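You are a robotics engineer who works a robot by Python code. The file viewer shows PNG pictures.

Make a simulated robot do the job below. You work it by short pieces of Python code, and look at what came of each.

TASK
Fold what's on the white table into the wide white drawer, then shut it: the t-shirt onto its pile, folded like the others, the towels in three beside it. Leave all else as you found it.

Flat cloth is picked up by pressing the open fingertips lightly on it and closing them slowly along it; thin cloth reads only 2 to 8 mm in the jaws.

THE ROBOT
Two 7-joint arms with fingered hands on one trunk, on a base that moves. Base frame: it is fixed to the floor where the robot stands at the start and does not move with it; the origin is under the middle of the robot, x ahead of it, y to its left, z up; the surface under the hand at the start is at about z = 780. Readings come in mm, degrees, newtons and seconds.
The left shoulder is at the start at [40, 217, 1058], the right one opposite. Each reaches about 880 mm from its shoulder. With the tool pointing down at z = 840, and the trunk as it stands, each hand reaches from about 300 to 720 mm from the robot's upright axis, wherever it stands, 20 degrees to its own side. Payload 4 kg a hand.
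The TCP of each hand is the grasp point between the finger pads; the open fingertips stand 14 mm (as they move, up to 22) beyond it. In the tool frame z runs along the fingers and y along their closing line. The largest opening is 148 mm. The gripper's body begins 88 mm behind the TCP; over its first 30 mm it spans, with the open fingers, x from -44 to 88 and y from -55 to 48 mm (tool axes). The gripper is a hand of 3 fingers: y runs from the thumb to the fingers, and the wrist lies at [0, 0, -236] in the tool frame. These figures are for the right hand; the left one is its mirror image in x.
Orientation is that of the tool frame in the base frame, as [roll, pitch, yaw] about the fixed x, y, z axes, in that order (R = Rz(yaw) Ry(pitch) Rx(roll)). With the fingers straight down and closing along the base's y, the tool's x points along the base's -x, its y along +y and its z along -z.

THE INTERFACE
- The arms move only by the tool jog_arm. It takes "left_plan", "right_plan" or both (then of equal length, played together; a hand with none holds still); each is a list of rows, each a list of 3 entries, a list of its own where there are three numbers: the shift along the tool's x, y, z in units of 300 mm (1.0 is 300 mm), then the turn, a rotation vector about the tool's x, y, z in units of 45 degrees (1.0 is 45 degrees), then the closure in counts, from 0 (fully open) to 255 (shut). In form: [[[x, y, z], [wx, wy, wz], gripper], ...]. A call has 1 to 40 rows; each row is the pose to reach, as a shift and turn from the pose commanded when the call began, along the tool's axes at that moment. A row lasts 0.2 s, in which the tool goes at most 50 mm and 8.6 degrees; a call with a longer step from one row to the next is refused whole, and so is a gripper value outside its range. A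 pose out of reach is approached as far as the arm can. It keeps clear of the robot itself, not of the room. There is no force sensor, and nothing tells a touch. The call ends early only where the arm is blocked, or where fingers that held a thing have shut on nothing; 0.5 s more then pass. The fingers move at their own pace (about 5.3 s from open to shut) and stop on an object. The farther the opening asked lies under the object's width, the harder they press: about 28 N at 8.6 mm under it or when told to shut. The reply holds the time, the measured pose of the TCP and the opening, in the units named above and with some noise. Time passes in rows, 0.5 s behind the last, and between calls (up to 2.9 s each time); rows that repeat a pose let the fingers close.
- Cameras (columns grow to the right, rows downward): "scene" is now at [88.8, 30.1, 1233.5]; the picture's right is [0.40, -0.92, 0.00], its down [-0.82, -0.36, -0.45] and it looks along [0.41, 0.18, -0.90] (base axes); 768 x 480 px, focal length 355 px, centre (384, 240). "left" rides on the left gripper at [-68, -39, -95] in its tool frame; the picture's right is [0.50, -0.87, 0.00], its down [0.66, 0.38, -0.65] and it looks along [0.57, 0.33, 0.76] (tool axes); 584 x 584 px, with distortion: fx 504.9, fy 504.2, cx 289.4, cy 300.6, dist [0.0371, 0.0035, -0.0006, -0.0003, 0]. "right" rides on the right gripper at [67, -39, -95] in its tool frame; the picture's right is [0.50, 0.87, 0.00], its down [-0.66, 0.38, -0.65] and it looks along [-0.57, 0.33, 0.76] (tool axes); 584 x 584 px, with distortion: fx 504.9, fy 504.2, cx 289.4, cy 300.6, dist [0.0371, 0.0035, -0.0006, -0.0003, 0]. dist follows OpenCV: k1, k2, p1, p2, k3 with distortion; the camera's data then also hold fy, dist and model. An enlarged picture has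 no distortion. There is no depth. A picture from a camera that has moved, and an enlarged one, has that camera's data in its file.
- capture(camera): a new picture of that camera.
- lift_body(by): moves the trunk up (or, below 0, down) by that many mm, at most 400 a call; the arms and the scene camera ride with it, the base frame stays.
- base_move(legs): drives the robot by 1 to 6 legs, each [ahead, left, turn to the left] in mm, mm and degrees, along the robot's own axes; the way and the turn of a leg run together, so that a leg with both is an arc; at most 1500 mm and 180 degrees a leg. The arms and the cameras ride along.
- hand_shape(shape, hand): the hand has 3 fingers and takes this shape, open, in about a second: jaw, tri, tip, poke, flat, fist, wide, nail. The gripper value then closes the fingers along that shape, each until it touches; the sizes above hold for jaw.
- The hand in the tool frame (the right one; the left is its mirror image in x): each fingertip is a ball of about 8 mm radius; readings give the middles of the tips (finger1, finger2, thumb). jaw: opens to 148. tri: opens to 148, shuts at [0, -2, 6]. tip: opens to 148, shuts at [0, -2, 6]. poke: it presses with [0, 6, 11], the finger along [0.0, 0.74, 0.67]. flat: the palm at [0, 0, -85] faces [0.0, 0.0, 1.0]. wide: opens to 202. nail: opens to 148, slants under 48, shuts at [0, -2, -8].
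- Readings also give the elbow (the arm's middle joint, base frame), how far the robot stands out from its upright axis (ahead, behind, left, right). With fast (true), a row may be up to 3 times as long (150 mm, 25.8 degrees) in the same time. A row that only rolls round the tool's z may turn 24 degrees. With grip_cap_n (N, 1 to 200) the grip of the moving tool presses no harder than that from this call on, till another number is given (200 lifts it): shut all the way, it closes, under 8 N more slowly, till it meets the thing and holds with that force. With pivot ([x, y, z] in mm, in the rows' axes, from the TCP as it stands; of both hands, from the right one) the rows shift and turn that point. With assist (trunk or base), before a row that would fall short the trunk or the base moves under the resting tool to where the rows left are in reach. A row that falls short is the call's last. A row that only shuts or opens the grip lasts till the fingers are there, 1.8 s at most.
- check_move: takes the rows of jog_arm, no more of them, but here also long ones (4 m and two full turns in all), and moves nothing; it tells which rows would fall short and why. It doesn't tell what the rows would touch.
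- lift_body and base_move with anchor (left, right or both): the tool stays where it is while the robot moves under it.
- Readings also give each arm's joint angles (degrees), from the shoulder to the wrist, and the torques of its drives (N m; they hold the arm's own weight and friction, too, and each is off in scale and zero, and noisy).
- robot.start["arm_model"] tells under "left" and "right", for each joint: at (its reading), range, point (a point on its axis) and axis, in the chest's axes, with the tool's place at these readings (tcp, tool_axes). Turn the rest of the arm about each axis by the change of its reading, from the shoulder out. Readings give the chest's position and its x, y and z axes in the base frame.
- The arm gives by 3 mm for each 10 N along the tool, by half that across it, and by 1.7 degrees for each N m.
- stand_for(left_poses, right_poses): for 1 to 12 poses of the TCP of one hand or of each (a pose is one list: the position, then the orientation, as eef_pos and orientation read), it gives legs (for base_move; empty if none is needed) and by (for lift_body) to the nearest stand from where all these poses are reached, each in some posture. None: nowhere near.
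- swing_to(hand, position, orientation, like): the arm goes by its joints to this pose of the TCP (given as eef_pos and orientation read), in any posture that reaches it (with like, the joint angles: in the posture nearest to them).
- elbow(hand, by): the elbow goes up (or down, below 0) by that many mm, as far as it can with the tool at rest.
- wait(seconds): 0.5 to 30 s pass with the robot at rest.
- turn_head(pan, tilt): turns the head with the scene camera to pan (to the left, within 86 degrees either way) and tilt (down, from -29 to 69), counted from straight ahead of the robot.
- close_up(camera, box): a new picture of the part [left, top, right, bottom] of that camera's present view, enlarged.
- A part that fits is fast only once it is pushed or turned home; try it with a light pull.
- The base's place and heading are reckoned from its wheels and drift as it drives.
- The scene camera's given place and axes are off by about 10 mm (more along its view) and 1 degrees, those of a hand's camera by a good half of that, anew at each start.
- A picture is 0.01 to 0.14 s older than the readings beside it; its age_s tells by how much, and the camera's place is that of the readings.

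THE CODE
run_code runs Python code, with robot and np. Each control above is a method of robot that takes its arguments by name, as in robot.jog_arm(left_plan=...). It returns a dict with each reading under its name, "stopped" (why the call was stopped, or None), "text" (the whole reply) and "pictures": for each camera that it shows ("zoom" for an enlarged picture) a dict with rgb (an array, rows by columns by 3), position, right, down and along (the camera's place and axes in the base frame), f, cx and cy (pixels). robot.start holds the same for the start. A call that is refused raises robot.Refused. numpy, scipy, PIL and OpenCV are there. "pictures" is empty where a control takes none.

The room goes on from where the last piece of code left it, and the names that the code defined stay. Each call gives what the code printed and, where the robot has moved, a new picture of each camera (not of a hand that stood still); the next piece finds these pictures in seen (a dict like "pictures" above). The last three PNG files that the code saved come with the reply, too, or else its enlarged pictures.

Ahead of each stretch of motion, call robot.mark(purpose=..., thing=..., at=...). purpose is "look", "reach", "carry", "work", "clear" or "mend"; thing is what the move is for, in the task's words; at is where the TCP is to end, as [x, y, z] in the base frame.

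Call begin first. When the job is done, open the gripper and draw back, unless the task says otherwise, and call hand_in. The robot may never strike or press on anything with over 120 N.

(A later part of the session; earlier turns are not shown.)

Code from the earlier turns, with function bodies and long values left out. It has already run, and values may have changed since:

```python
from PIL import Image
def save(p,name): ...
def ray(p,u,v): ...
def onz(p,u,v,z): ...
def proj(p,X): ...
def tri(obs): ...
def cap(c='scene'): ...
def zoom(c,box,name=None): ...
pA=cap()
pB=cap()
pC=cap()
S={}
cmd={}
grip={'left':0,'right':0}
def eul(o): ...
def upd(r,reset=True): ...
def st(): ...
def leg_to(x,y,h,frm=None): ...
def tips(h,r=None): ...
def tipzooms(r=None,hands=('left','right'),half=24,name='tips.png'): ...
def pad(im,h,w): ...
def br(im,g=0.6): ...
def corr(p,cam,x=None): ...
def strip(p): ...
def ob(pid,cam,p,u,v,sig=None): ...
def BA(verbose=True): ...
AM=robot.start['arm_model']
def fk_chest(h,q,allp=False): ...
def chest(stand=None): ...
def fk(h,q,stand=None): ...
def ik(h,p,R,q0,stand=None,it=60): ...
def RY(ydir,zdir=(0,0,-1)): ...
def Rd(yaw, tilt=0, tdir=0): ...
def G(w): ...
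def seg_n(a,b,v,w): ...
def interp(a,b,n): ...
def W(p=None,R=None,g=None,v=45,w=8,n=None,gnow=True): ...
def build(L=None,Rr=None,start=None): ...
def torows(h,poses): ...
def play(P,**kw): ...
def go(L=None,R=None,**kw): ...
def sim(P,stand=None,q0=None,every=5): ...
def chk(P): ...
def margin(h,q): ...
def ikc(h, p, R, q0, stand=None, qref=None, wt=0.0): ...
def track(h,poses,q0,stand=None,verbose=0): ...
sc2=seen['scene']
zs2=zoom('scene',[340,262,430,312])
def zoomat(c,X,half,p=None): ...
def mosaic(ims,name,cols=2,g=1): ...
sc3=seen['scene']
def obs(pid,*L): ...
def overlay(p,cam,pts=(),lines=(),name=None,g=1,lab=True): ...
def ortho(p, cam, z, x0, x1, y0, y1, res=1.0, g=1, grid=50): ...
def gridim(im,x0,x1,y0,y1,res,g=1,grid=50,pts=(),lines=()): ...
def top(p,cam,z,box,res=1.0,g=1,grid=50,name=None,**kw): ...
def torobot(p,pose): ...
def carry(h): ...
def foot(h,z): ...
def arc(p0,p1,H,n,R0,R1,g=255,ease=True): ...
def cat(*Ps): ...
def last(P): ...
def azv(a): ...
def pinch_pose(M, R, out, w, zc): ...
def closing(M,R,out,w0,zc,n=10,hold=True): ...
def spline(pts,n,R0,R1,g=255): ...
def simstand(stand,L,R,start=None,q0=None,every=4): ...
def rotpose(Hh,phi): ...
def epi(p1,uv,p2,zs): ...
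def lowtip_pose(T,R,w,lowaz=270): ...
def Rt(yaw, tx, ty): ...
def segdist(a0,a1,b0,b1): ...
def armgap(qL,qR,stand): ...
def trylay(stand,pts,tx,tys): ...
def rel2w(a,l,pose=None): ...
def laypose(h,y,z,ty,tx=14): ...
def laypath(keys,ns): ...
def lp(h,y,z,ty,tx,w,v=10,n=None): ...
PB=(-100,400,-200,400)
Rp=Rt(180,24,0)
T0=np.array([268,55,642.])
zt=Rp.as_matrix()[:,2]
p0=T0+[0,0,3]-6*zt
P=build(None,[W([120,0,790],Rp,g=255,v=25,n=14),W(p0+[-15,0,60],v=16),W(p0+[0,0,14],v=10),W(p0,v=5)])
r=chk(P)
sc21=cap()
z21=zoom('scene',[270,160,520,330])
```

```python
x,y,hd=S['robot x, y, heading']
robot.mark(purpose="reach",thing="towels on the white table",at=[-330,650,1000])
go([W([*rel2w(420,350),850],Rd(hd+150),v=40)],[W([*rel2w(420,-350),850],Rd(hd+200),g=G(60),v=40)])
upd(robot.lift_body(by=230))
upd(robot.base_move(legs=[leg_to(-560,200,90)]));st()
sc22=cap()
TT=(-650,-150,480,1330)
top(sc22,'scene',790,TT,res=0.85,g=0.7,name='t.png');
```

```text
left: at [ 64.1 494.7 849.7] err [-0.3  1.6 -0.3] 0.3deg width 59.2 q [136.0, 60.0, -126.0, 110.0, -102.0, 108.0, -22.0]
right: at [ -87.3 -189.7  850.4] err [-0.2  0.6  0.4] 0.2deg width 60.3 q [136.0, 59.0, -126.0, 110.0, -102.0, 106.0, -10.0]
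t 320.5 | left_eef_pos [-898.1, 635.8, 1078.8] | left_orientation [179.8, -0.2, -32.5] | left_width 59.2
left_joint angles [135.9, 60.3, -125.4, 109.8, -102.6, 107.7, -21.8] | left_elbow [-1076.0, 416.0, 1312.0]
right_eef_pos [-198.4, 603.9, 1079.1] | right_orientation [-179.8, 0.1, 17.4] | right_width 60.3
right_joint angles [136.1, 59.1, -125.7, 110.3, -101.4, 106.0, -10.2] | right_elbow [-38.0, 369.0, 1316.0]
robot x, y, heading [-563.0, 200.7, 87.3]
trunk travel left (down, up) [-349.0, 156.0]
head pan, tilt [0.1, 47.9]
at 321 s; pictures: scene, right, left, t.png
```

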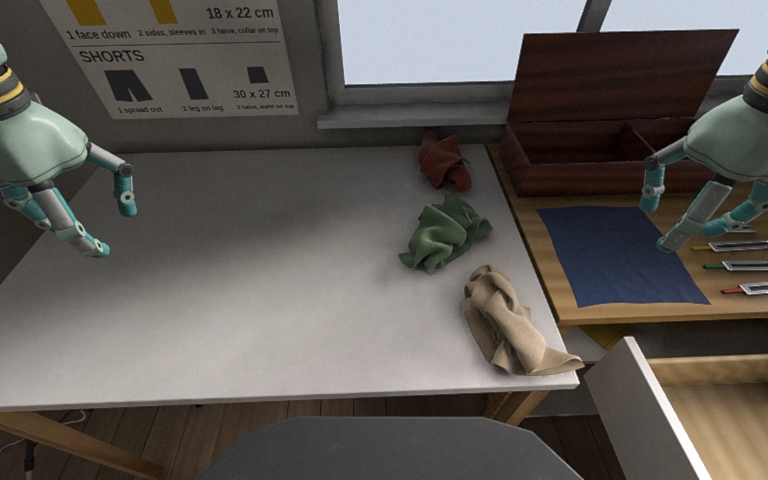

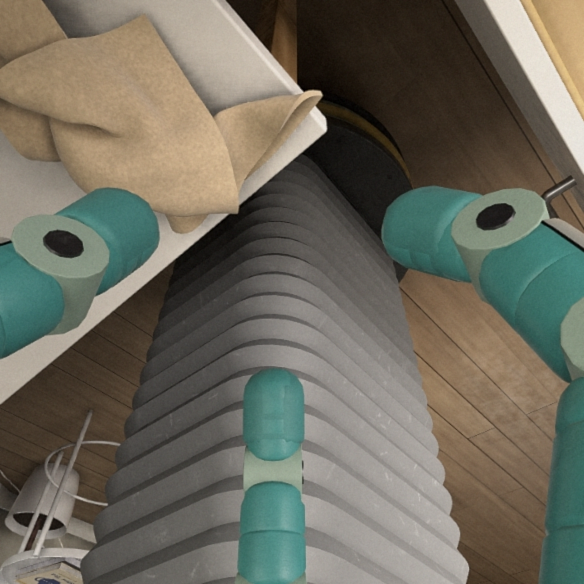

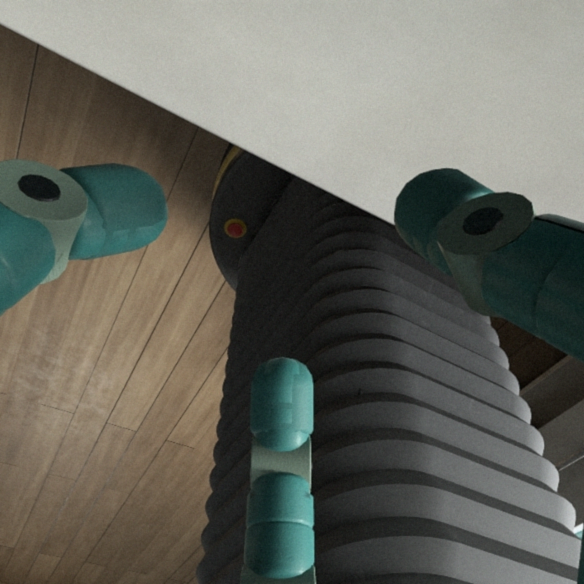

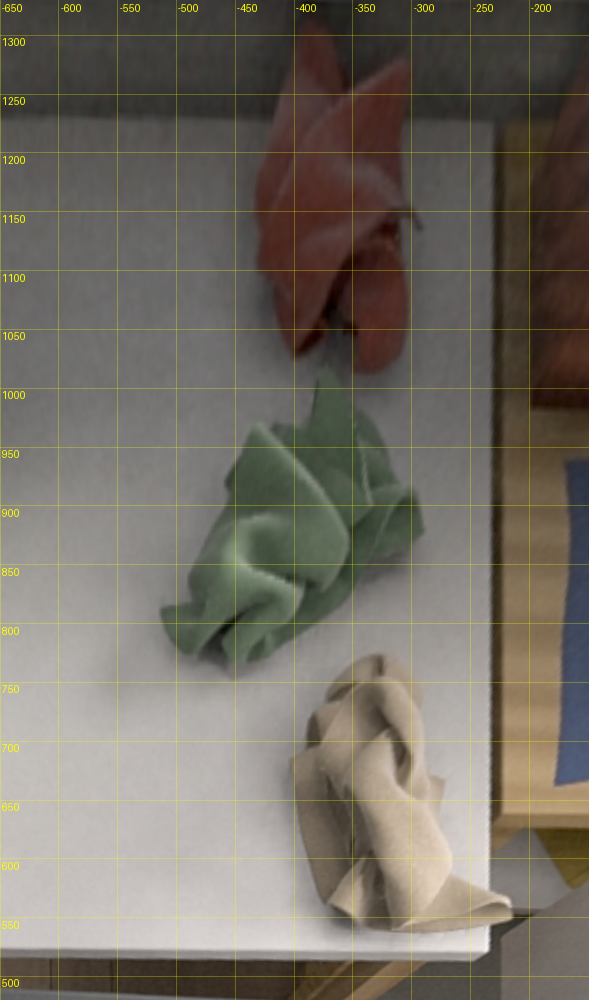

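```python
R22=seen['right'];L22=seen['left']
zbe=zoom('scene',[440,255,640,385]);zbr=zoom('right',[0,0,340,260]);zgr=zoom('scene',[385,185,515,280]);zre=zoom('scene',[395,120,505,200])
mosaic([zbe,zbr,br(zgr['rgb'],.7),br(zre['rgb'],.5)],'m.png')
```

```text
cell 768 584
at 321 s; pictures: m.png
```

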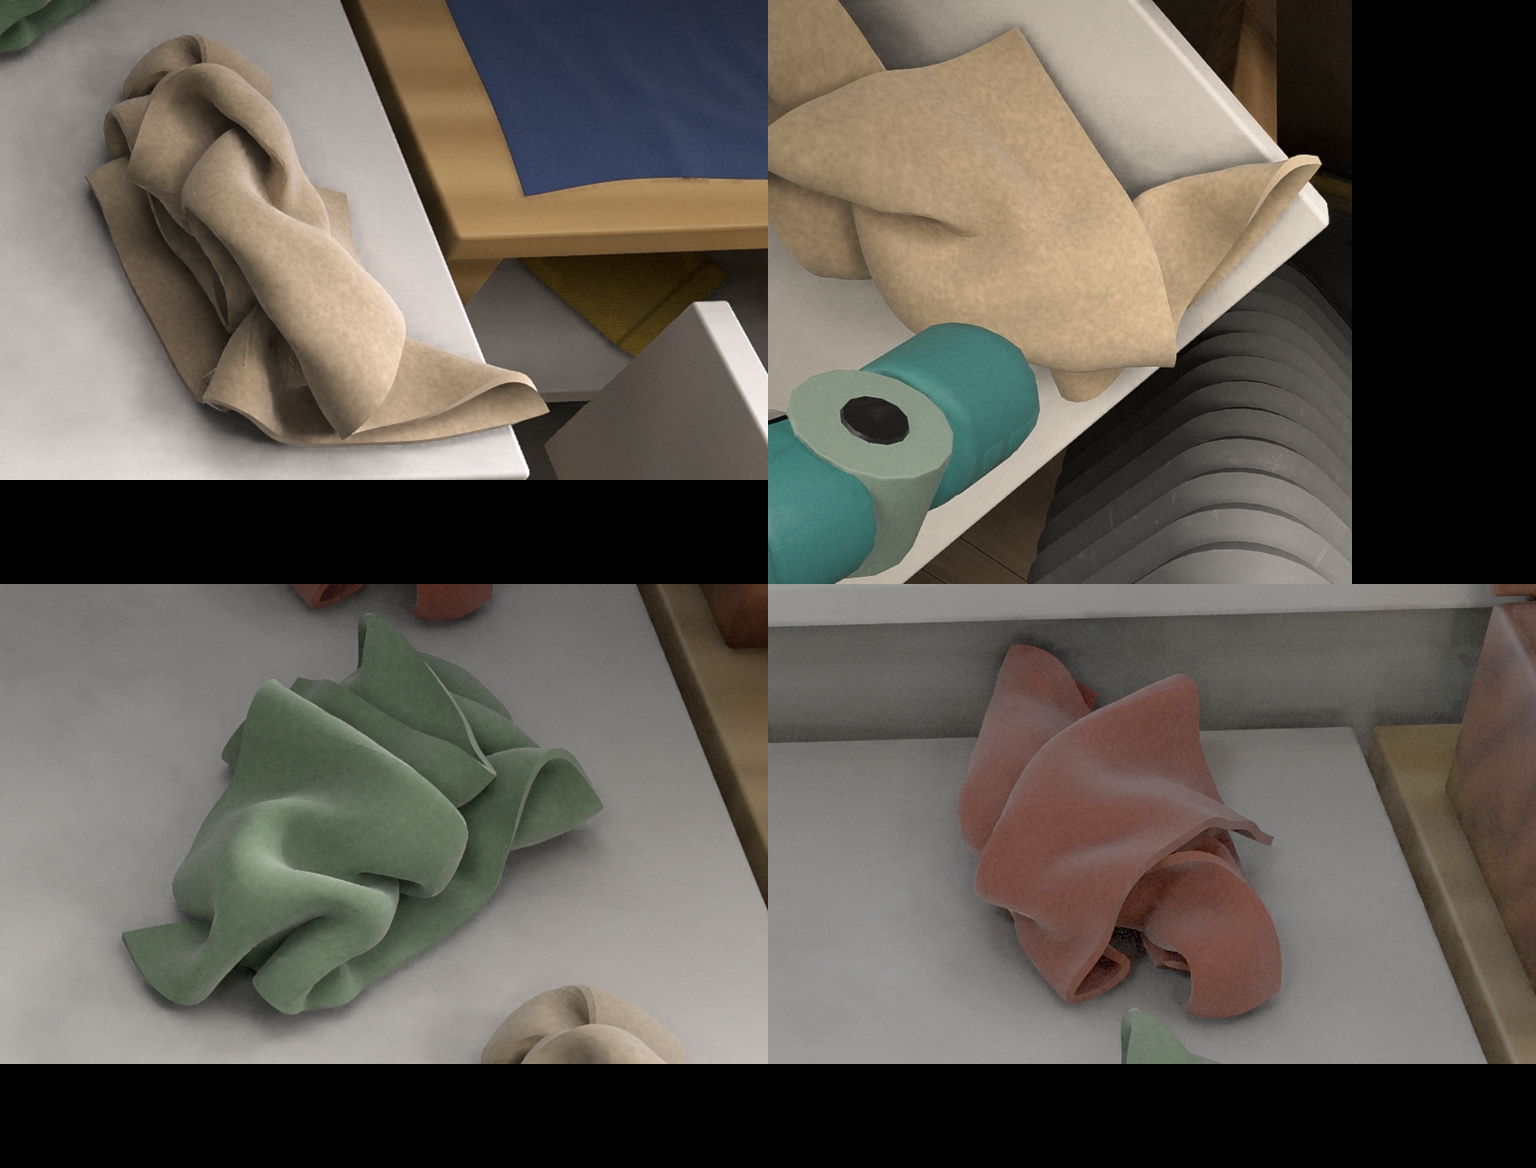

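```python
import inspect
print(st())
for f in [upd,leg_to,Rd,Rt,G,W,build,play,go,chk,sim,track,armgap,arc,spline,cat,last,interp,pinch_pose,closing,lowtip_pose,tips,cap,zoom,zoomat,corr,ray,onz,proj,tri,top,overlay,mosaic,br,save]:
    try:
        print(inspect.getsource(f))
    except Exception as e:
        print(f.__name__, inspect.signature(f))
sc=cap('scene')
save(sc['rgb'],'sc.png')
```

```text
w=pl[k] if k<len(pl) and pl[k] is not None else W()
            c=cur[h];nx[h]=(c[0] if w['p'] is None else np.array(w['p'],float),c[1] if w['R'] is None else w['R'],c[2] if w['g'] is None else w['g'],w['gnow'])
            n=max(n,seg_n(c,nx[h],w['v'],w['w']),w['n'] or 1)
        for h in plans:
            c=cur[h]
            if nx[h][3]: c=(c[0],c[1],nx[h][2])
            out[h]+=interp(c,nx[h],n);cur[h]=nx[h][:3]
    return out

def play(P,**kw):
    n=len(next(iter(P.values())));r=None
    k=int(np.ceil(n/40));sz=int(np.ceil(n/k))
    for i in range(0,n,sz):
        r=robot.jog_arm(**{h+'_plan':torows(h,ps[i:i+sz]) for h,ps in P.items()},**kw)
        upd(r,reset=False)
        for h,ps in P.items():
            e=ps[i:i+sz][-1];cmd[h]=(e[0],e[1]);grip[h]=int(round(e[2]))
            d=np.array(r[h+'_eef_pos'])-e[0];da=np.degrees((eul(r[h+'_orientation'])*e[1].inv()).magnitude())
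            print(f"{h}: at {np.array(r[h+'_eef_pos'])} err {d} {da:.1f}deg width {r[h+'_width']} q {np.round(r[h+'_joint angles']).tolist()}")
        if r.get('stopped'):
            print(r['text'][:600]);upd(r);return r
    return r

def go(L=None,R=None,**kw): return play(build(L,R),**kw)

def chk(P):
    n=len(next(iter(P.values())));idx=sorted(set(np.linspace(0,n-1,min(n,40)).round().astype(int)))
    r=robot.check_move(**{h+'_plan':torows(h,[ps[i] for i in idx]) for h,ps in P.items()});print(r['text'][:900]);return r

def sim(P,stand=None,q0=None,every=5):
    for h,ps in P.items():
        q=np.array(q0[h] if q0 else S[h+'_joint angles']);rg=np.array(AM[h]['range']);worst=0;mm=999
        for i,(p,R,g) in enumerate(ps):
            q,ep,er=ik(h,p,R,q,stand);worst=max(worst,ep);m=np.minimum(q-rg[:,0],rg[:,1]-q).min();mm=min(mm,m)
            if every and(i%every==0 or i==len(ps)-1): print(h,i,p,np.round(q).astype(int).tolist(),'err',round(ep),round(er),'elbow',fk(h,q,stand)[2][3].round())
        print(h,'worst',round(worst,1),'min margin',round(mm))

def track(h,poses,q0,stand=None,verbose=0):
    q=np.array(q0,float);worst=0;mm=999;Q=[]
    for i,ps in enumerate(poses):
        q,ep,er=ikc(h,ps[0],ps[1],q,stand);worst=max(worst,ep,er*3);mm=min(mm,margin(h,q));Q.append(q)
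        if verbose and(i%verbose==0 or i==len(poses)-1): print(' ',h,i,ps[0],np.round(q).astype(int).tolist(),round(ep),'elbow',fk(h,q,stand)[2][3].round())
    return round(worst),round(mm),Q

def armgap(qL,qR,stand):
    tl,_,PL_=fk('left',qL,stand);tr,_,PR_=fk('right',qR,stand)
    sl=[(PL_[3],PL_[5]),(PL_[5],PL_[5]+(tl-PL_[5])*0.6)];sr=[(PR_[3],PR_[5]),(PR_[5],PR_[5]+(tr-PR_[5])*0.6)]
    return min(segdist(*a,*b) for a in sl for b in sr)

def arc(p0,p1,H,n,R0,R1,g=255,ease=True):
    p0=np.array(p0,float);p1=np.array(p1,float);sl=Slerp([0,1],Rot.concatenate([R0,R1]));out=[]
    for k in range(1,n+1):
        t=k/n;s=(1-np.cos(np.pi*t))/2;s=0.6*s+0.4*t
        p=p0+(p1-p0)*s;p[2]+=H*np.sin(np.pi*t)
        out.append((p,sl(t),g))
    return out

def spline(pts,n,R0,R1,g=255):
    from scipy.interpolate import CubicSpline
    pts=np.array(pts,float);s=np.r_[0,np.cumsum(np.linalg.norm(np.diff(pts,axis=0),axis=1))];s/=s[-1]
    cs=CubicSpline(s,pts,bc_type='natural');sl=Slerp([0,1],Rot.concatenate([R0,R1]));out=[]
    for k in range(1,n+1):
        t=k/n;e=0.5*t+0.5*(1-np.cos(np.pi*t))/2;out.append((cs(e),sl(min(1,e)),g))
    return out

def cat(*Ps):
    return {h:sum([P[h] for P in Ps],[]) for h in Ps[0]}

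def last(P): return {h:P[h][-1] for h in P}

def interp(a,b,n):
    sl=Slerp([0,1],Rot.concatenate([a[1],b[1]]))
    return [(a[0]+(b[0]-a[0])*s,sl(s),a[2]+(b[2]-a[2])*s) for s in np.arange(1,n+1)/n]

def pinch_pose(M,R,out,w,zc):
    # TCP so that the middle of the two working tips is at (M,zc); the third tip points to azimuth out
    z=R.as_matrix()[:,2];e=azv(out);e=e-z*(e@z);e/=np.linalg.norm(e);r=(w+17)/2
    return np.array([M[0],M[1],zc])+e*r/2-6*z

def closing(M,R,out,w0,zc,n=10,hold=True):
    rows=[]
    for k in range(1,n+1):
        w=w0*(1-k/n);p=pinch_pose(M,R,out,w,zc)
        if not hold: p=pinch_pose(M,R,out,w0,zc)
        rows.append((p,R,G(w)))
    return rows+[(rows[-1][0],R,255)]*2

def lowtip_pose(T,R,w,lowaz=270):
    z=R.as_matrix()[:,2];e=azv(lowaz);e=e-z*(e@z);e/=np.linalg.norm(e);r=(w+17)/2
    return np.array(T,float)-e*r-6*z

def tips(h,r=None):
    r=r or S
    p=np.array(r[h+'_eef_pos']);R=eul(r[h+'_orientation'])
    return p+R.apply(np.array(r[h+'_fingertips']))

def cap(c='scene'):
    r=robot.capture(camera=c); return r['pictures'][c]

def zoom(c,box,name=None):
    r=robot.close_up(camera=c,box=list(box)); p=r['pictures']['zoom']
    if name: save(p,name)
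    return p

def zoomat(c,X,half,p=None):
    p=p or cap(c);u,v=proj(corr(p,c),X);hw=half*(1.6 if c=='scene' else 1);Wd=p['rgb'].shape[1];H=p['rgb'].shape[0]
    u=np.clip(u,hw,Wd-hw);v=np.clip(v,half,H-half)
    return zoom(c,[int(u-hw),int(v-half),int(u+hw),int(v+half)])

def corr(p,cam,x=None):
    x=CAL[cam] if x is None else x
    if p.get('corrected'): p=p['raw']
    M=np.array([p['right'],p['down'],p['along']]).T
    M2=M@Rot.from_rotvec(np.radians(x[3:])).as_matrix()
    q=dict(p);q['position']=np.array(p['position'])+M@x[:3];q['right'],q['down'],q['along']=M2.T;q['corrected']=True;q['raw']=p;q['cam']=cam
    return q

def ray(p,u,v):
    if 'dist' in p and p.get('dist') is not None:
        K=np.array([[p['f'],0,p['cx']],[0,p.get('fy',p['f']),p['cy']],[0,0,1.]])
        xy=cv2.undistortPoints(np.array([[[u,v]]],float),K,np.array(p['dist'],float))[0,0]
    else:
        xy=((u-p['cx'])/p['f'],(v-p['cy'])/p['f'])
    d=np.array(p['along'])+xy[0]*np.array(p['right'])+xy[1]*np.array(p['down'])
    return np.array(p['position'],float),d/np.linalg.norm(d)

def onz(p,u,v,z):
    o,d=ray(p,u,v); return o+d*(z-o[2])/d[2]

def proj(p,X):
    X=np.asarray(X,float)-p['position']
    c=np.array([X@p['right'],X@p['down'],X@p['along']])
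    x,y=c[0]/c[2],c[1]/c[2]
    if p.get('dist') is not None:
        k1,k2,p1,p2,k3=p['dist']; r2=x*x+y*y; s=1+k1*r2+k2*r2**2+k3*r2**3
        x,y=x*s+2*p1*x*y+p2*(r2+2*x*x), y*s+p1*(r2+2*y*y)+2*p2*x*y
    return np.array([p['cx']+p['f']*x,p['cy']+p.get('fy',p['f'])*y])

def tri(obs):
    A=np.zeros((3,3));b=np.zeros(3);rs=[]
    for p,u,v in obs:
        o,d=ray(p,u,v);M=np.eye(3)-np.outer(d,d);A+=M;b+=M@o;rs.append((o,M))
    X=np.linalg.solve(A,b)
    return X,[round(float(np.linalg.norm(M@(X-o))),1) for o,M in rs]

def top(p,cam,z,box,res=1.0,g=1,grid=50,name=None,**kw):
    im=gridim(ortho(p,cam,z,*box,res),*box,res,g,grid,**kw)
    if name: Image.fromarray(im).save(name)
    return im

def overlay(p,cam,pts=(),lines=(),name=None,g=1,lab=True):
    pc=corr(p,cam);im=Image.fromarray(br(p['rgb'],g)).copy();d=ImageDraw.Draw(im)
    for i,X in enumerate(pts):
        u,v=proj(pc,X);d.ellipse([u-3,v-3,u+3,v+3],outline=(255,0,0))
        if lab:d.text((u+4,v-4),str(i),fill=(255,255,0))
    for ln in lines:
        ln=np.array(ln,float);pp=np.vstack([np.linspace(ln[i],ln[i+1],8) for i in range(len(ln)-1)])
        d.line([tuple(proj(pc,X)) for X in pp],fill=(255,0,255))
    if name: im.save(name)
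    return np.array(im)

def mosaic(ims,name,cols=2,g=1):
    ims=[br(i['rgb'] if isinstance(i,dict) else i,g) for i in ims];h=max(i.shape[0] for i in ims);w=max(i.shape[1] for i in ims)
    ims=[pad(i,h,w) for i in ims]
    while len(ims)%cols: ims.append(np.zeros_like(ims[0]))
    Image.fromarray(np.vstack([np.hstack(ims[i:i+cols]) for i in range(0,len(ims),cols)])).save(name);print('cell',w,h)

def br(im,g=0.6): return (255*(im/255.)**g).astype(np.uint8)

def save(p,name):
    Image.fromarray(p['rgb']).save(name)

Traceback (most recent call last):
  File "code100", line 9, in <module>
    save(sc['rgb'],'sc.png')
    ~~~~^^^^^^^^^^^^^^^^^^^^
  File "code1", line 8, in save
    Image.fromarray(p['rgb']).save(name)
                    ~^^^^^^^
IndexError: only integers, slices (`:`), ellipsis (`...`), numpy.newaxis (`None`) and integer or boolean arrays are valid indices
at 321 s; pictures: none, as the robot has not moved
```

```python
sc=cap('scene');save(sc,'sc.png')
top(sc,'scene',790,(-700,-150,480,1260),1.0,name='top.png')
print(S['left_eef_pos'],S['right_eef_pos'])
```

```text
[-898.1, 635.8, 1078.8] [-198.4, 603.9, 1079.1]
at 321 s; pictures: sc.png, top.png
```

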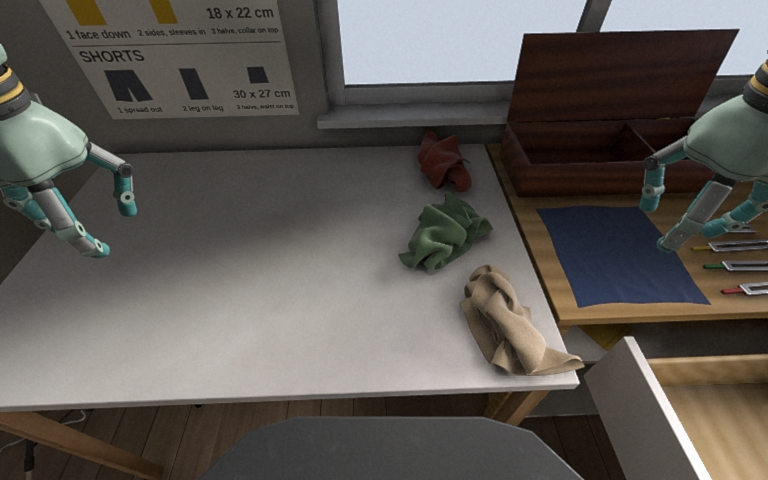

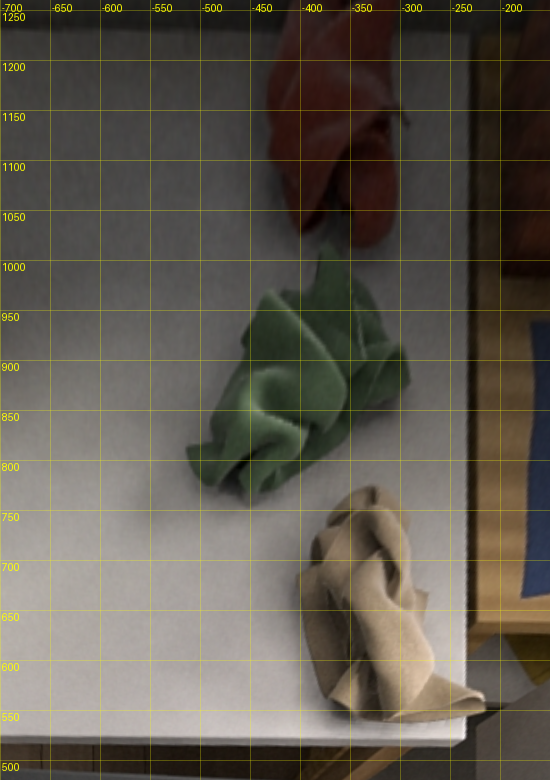

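```python
import os
print(sorted(os.listdir('.')))
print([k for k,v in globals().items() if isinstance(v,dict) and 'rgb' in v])
z1=zoom('scene',[440,250,600,390]);
z2=zoom('scene',[380,180,520,285]);
z3=zoom('scene',[390,115,510,200]);
save(z1,'z1.png');Image.fromarray(br(z2['rgb'],0.7)).save('z2.png');Image.fromarray(br(z3['rgb'],0.6)).save('z3.png')
```

```text
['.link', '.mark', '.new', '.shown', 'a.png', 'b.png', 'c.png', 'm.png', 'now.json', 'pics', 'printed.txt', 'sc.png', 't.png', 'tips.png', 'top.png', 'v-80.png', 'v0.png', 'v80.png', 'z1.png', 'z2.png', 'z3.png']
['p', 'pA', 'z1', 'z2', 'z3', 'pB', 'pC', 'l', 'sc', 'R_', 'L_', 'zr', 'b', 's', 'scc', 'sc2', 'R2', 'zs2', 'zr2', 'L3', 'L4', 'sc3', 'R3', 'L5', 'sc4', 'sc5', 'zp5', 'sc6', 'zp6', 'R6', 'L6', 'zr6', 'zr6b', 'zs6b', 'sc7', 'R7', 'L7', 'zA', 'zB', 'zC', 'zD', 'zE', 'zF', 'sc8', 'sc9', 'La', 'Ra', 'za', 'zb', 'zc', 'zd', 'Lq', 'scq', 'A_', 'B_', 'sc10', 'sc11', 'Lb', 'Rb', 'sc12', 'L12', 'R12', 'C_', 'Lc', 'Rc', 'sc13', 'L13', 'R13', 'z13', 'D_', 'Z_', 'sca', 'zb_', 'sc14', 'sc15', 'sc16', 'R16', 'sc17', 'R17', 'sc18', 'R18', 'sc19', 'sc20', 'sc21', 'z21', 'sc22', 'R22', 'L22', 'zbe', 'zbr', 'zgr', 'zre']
at 321 s; pictures: z1.png, z2.png, z3.png
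```

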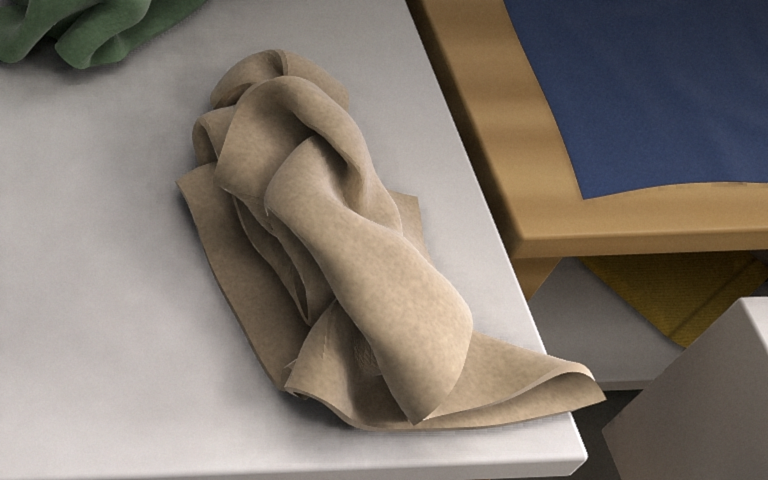

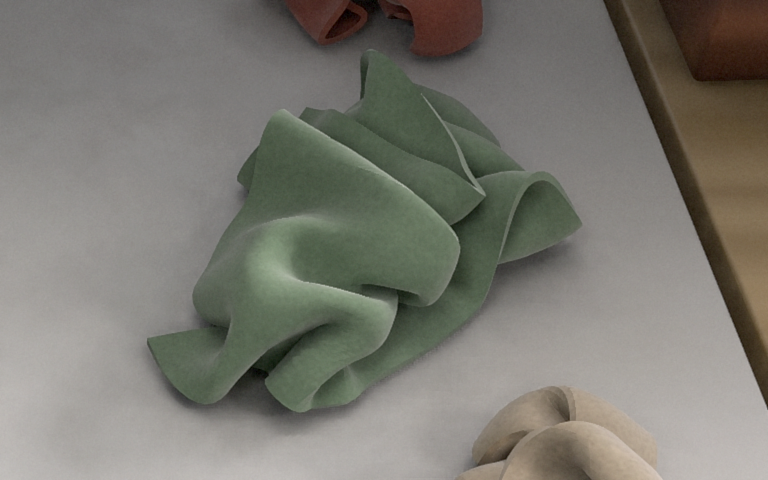

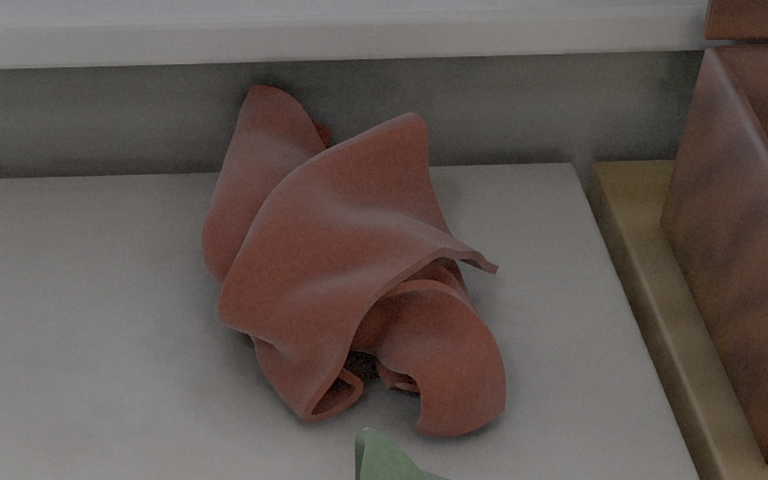

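View v80.png

```text
The path v80.png is not an absolute path, it should start with `/`. Maybe you meant /v80.png?
```

```python
print(os.getcwd(), os.listdir('pics')[:10], len(os.listdir('pics')))
mosaic([pA,pB,pC,sc2,zs2,sc3],'m.png',cols=2,g=0.8)
```

```text
/workdir/runs/start0 ['222_right.json', '220_scene.json', '001_scene.png', '308_scene.json', '266_left.png', '321_scene.png', '090_zoom.json', '336_scene.png', '139_right.png', '151_right.png'] 718
cell 768 480
at 321 s; pictures: m.png
```

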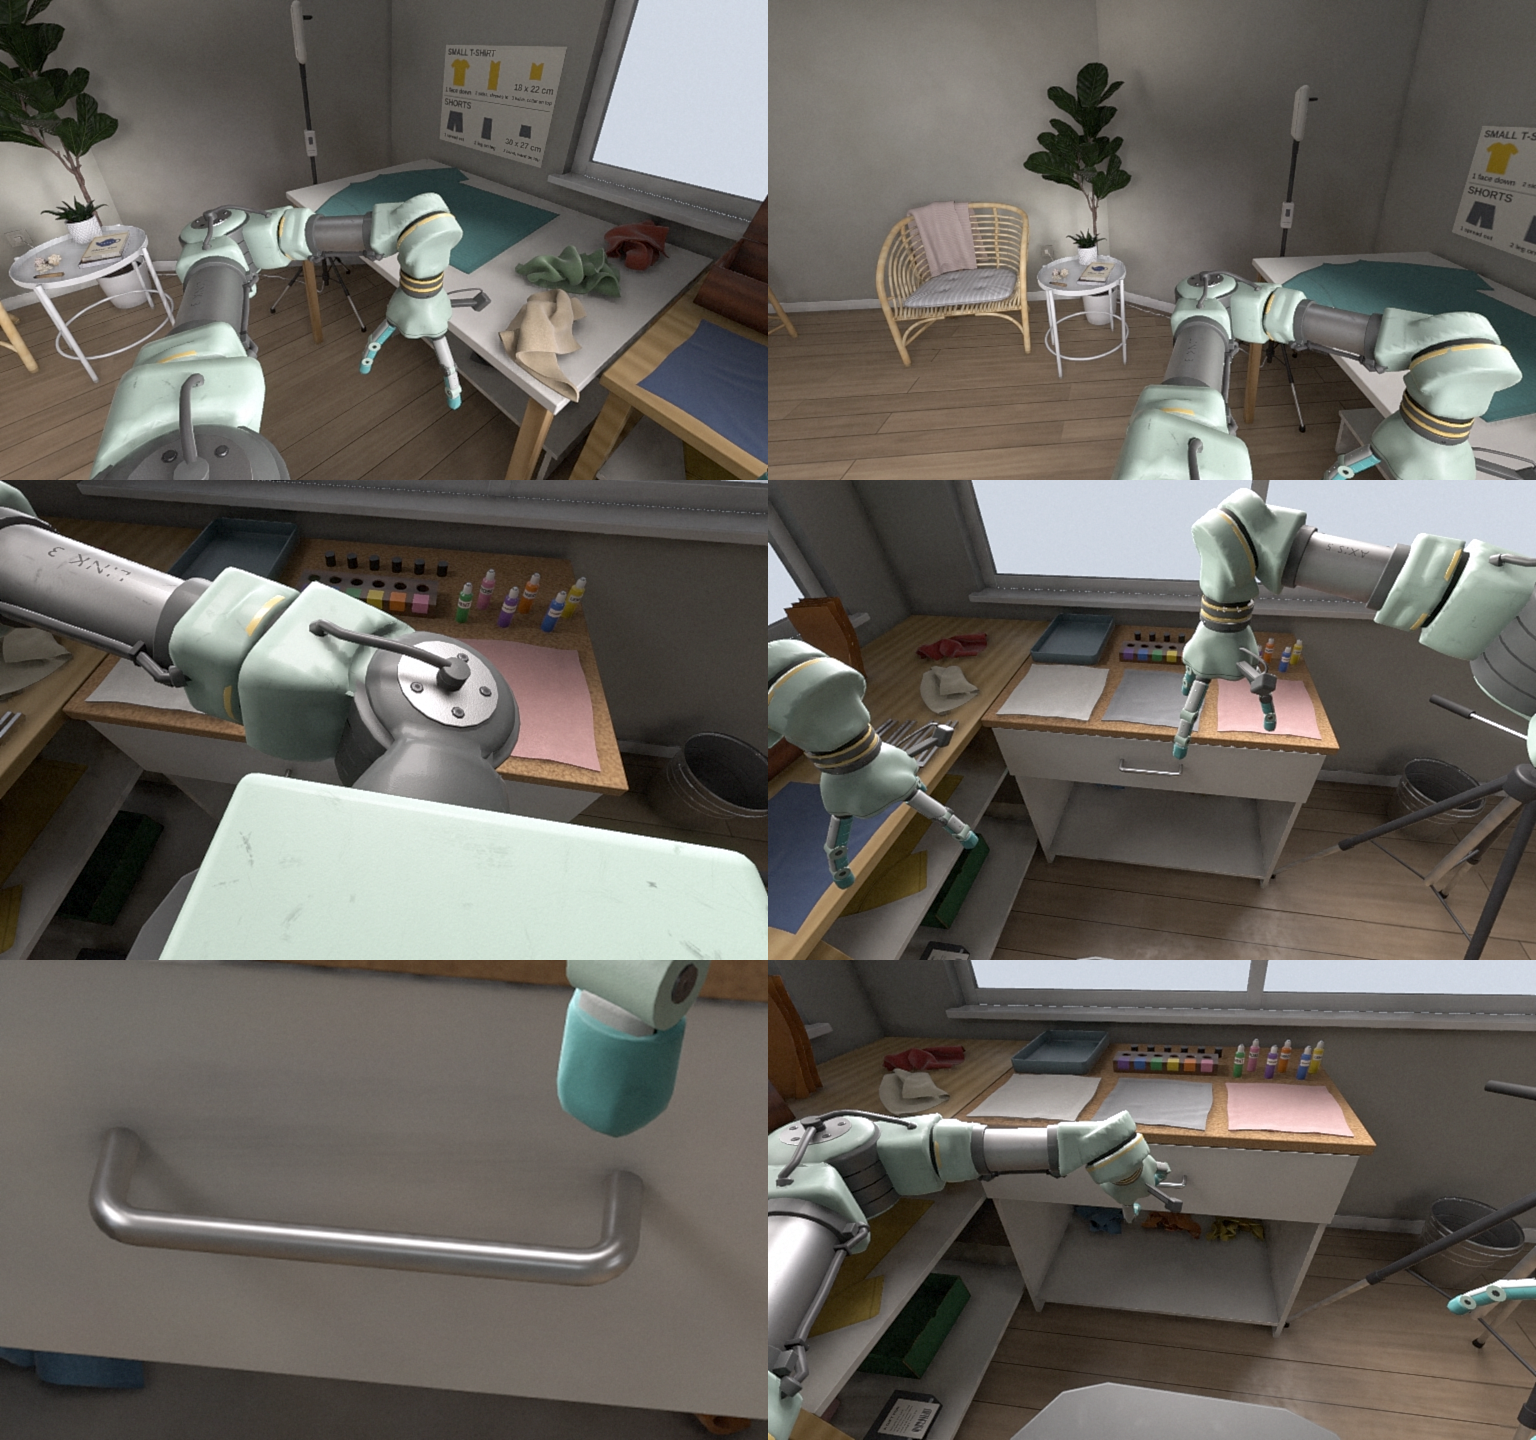

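```python
Rn=cap('right');save(Rn,'a.png')
za=zoom('scene',[460,325,540,385]);
zb=zoomat('right',[-340,600,800],90)
zc=zoomat('right',[-320,650,800],150)
mosaic([za,zb,zc,zbr],'m.png',cols=2,g=0.8)
```

```text
cell 768 584
at 321 s; pictures: a.png, m.png
```

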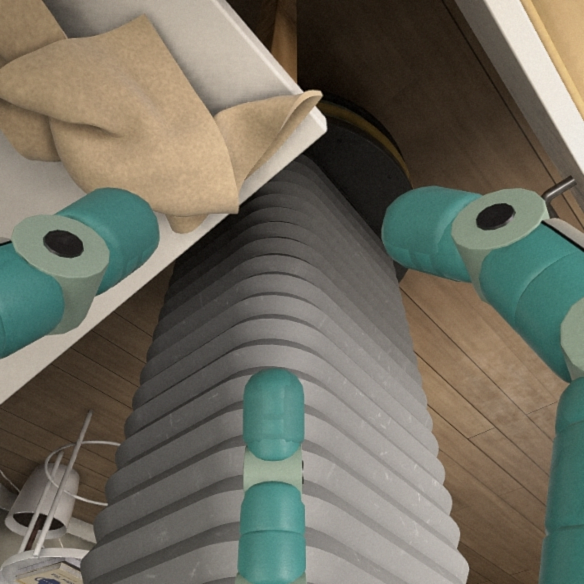

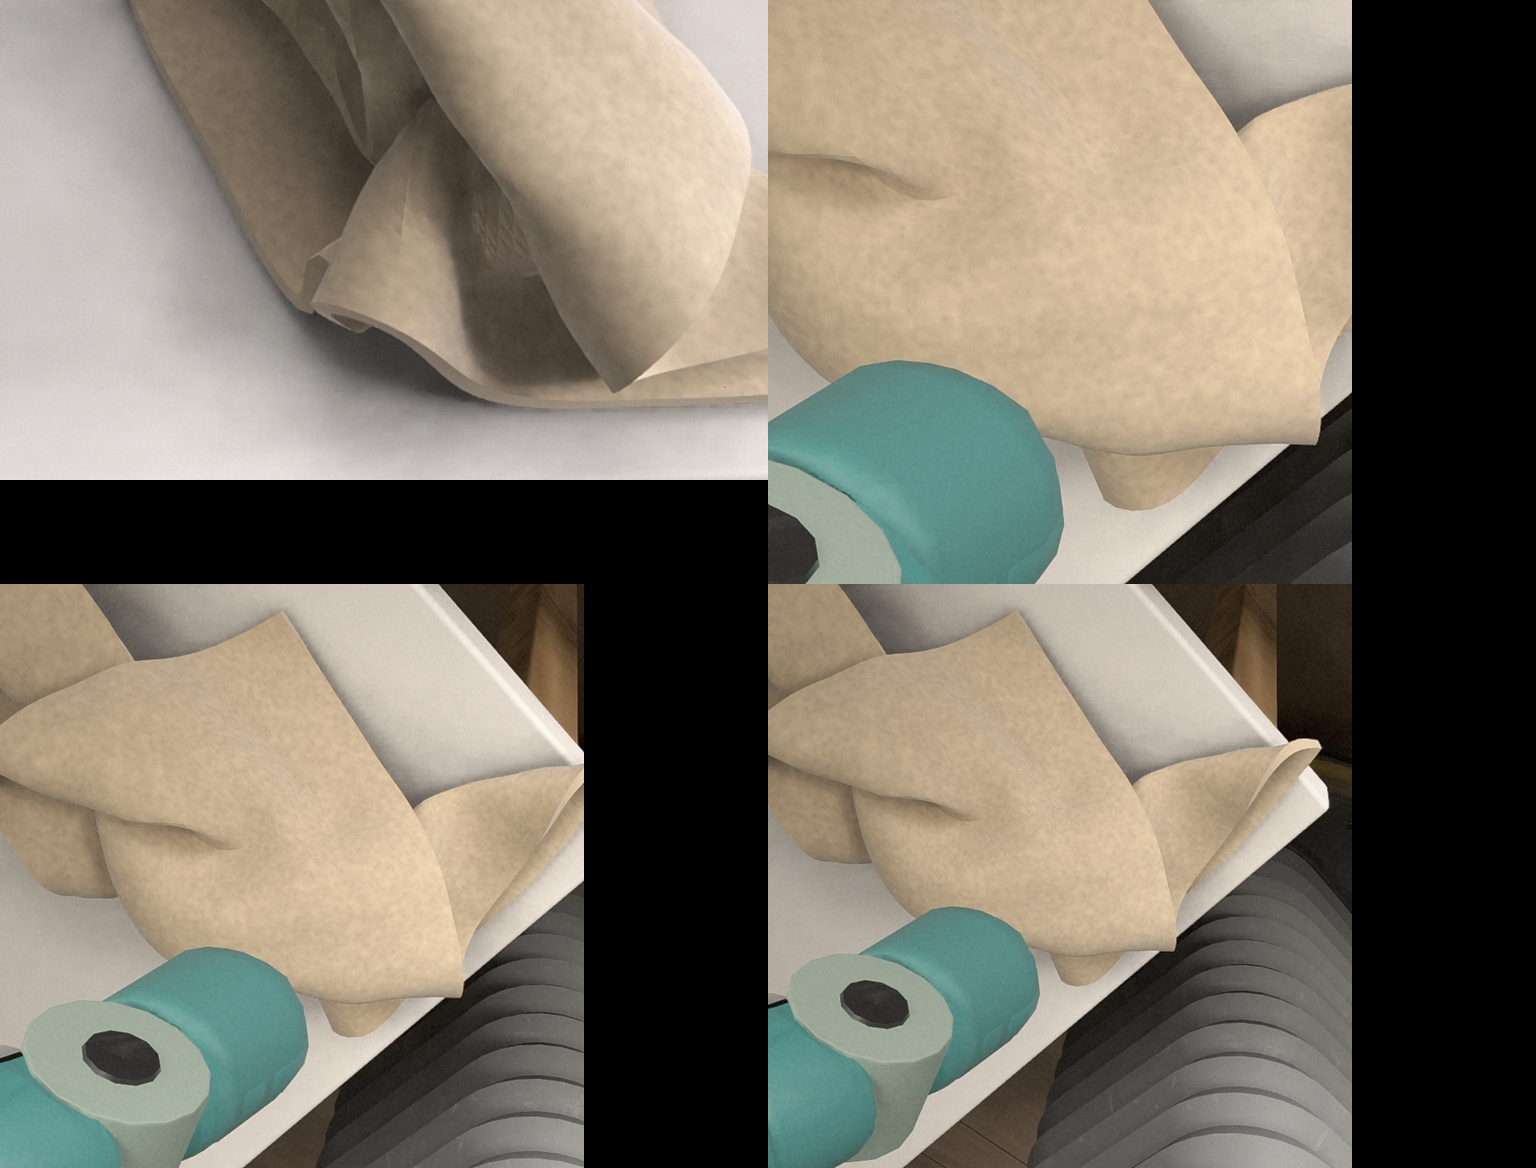

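```python
cz1=corr(z1,'scene');czr=corr(zbr,'right')
pts={'C':((417,197),(250,28)),'F':((418,423),(406,366)),'loop':((590,375),(548,160))}
X={}
for k,(a,b) in pts.items():
    X[k],res=tri([(cz1,*a),(czr,*b)]);print(k,X[k].round(),res)
print('A',onz(cz1,605,400,783).round(),'B',onz(cz1,178,182,785).round())
print(np.linalg.norm(X['C']-X['F']),np.linalg.norm(X['F']-X['loop']))
# earlier side views
cA=corr(pA,'scene');print(cA['position'])
im=Image.fromarray(pA['rgb']).crop((480,210,700,410)).resize((880,800),Image.LANCZOS);im.save('a.png')
```

```text
C [-268.  671.  783.] [0.1, 0.1]
F [-320.  534.  810.] [0.1, 0.1]
loop [-215.  558.  791.] [3.7, 3.7]
A [-211.  551.  783.] B [-401.  686.  785.]
149.03171031033574 109.16631197377993
[ -90.6   87.1 1295.3]
at 321 s; pictures: a.png
```

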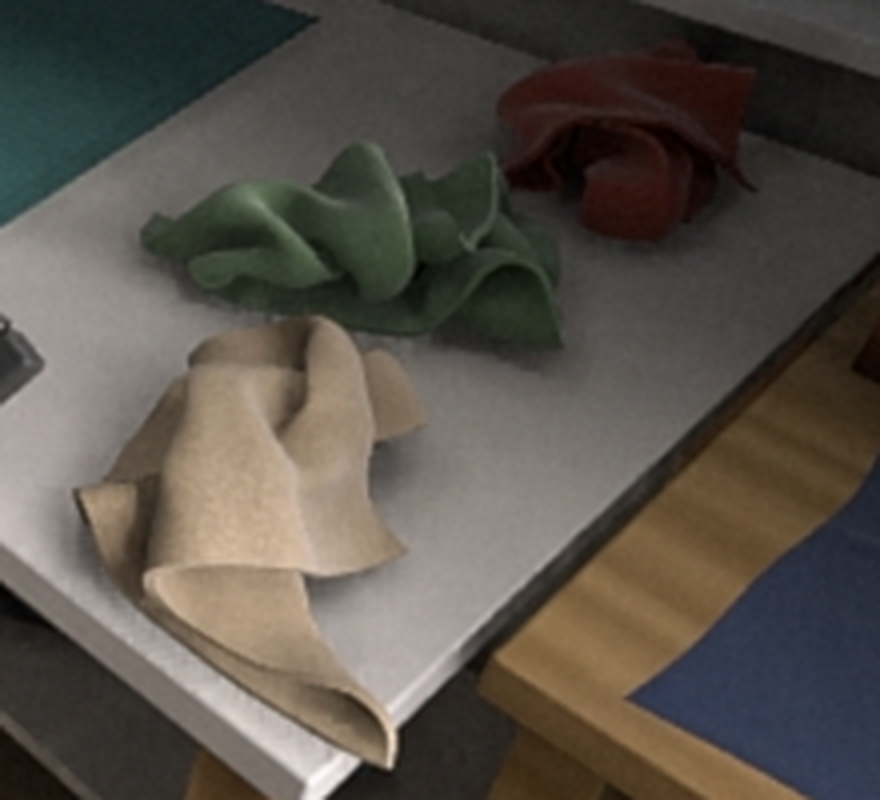

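```python
for h in ['left','right']: print(h,np.array(AM[h]['range']).tolist(),np.round(S[h+'_joint angles']).tolist())
print({k:S[k] for k in S if 'chest' in k or 'trunk' in k or 'robot' in k})
```

```text
left [[-66.0, 170.0], [-23.0, 147.0], [-147.0, 147.0], [2.0, 144.0], [-164.0, 164.0], [-164.0, 164.0], [-172.0, 172.0]] [136.0, 60.0, -125.0, 110.0, -103.0, 108.0, -22.0]
right [[-66.0, 170.0], [-23.0, 147.0], [-147.0, 147.0], [2.0, 144.0], [-164.0, 164.0], [-164.0, 164.0], [-172.0, 172.0]] [136.0, 59.0, -126.0, 110.0, -101.0, 106.0, -10.0]
{'trunk travel left (down, up)': [-349.0, 156.0], 'robot x, y, heading': [-563.0, 200.7, 87.3], 'chest position': [-563.8, 202.2, 1177.8], 'chest axes': [[0.0484, 0.9988, -0.004], [-0.9988, 0.0484, 0.0004], [0.0006, 0.004, 1.0]]}
at 321 s; pictures: none, as the robot has not moved
```

```python
def tippos(p,R,w):
    r=(w+17)/2
    return np.array([p+R.apply([r*np.sin(a),r*np.cos(a),6]) for a in np.radians([60,-60,180])])
RA=Rd(290);MA=np.array([-241,560]);pa=pinch_pose(MA,RA,350,62,788.5)
T=tippos(pa,RA,62);print(pa,T)
ims=[overlay(z1,'scene',pts=list(T)+[[*MA,788]]),overlay(zbr,'right',pts=list(T)+[[*MA,788]])]
mosaic(ims,'m.png')
P=build(None,[W(pa+[0,0,60],RA,G(62)),W(pa,v=15)]);chk(P)
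```

```text
[-221.6  556.6  794.5] [[-182.7  549.7  788.5]
 [-246.9  526.3  788.5]
 [-235.1  593.7  788.5]]
cell 768 584
every row is in reach
right fingertips at the last pose, as now bent (base frame): [[-184.0, 550.0, 789.0], [-246.0, 528.0, 789.0], [-235.0, 592.0, 789.0]]
at 321 s; pictures: scene, m.png
```

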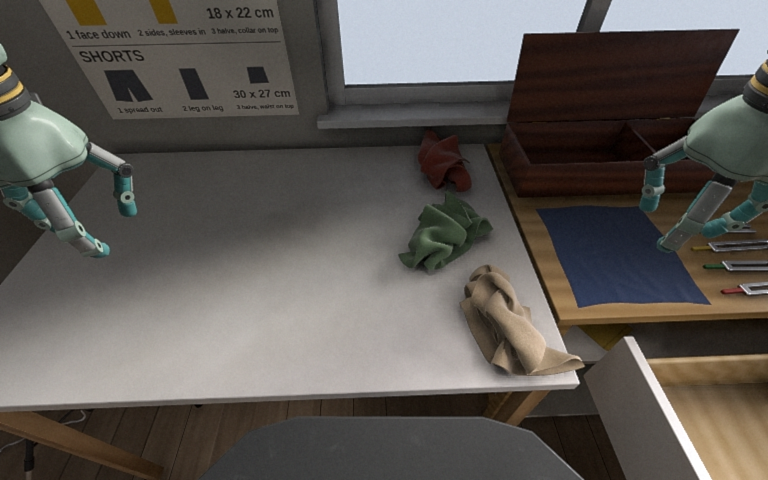

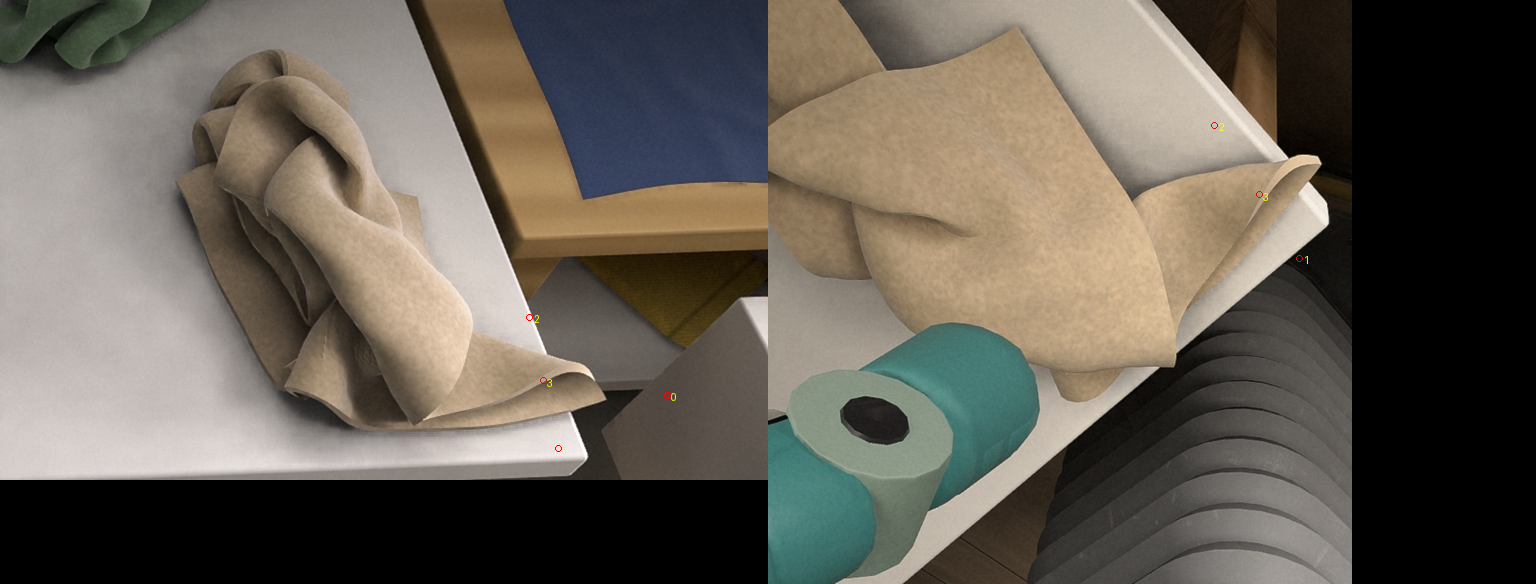

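```python
MA=np.array([-242,559]);pa=pinch_pose(MA,RA,350,62,789.5)
robot.mark(purpose='reach',thing='beige towel',at=pa.round().tolist())
P=build(None,[W(pa+[0,0,50],RA,G(62)),W(pa,v=14)])
P['right']+=closing(MA,RA,350,62,789.5,n=11)+[]
P['right']+=[P['right'][-1]]*2
play(P,grip_cap_n=15)
za=zoom('scene',[480,310,620,400]);zb=cap('right');mosaic([za,zb],'m.png')
```

```text
right: at [-238.2  558.1  796.8] err [-0.4 -0.2  1.3] 0.1deg width 0.0 q [91.0, 60.0, -122.0, 122.0, -128.0, 74.0, 22.0]
cell 768 584
at 326 s; pictures: scene, right, m.png
```

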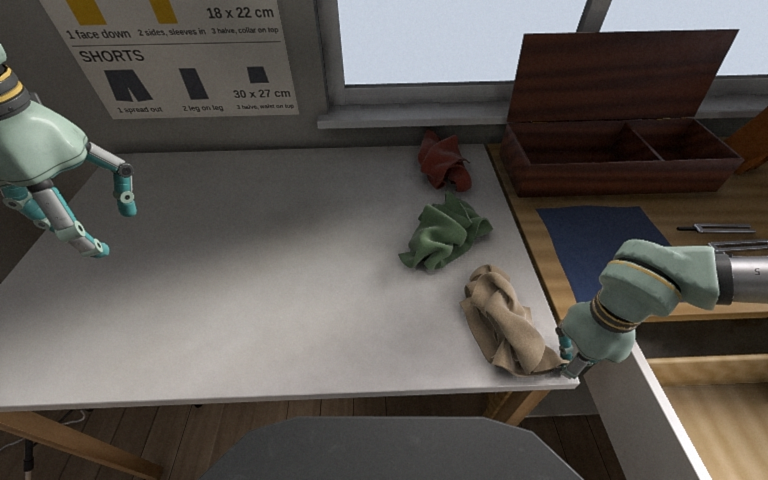

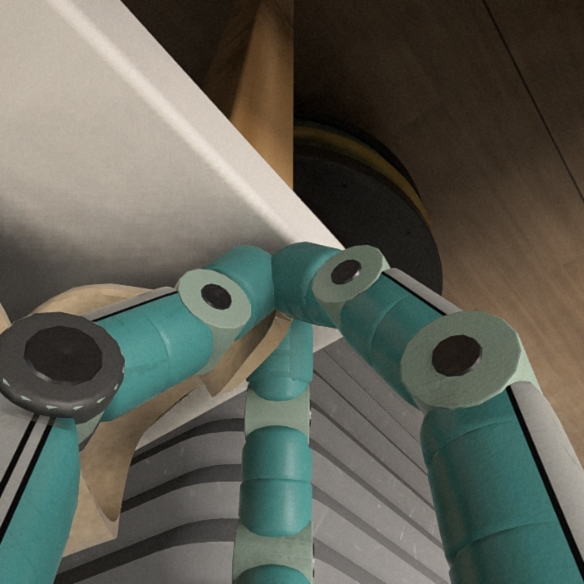

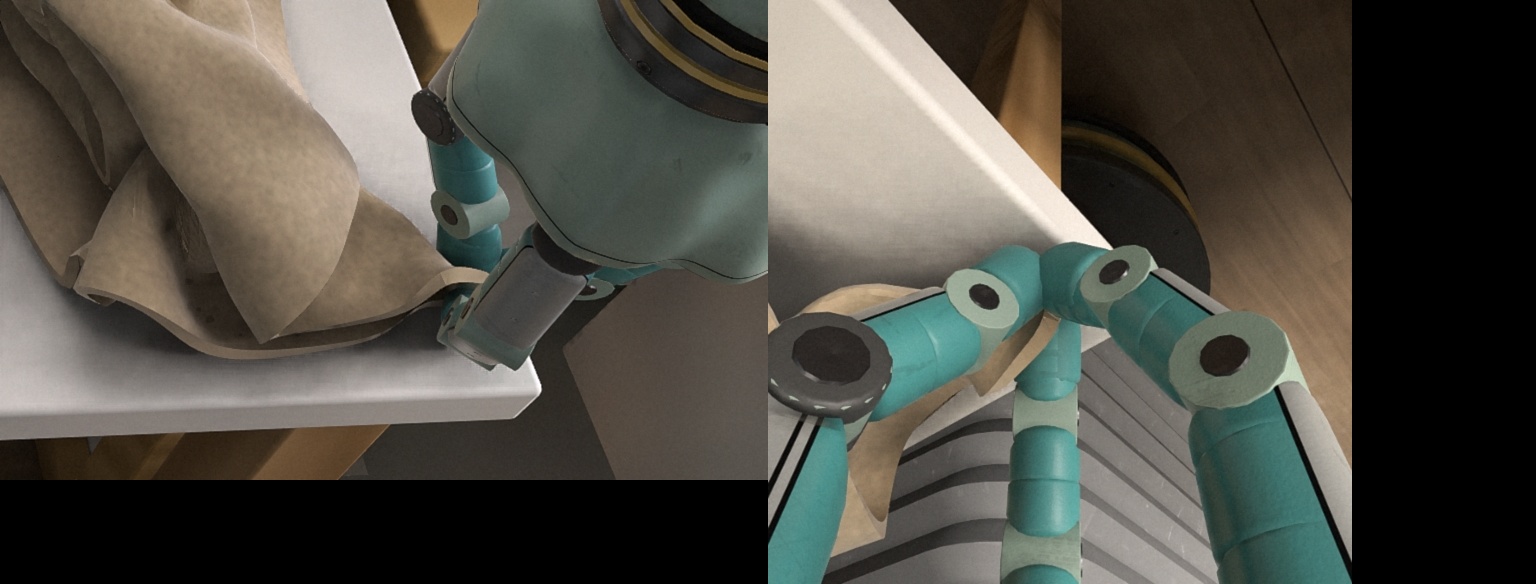

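```python
robot.mark(purpose='carry',thing='beige towel',at=[-330,640,1080])
p0=cmd['right'][0]
P={'right':spline([p0,p0+[-6,4,45],[-280,600,930],[-330,640,1080]],12,RA,RA)}
play(P,grip_cap_n=20)
```

```text
right: at [-331.2  639.6 1080.5] err [-1.2 -0.4  0.5] 0.1deg width 0.0 q [123.0, 42.0, -110.0, 108.0, -99.0, 104.0, 6.0]
at 330 s; pictures: scene, right
```

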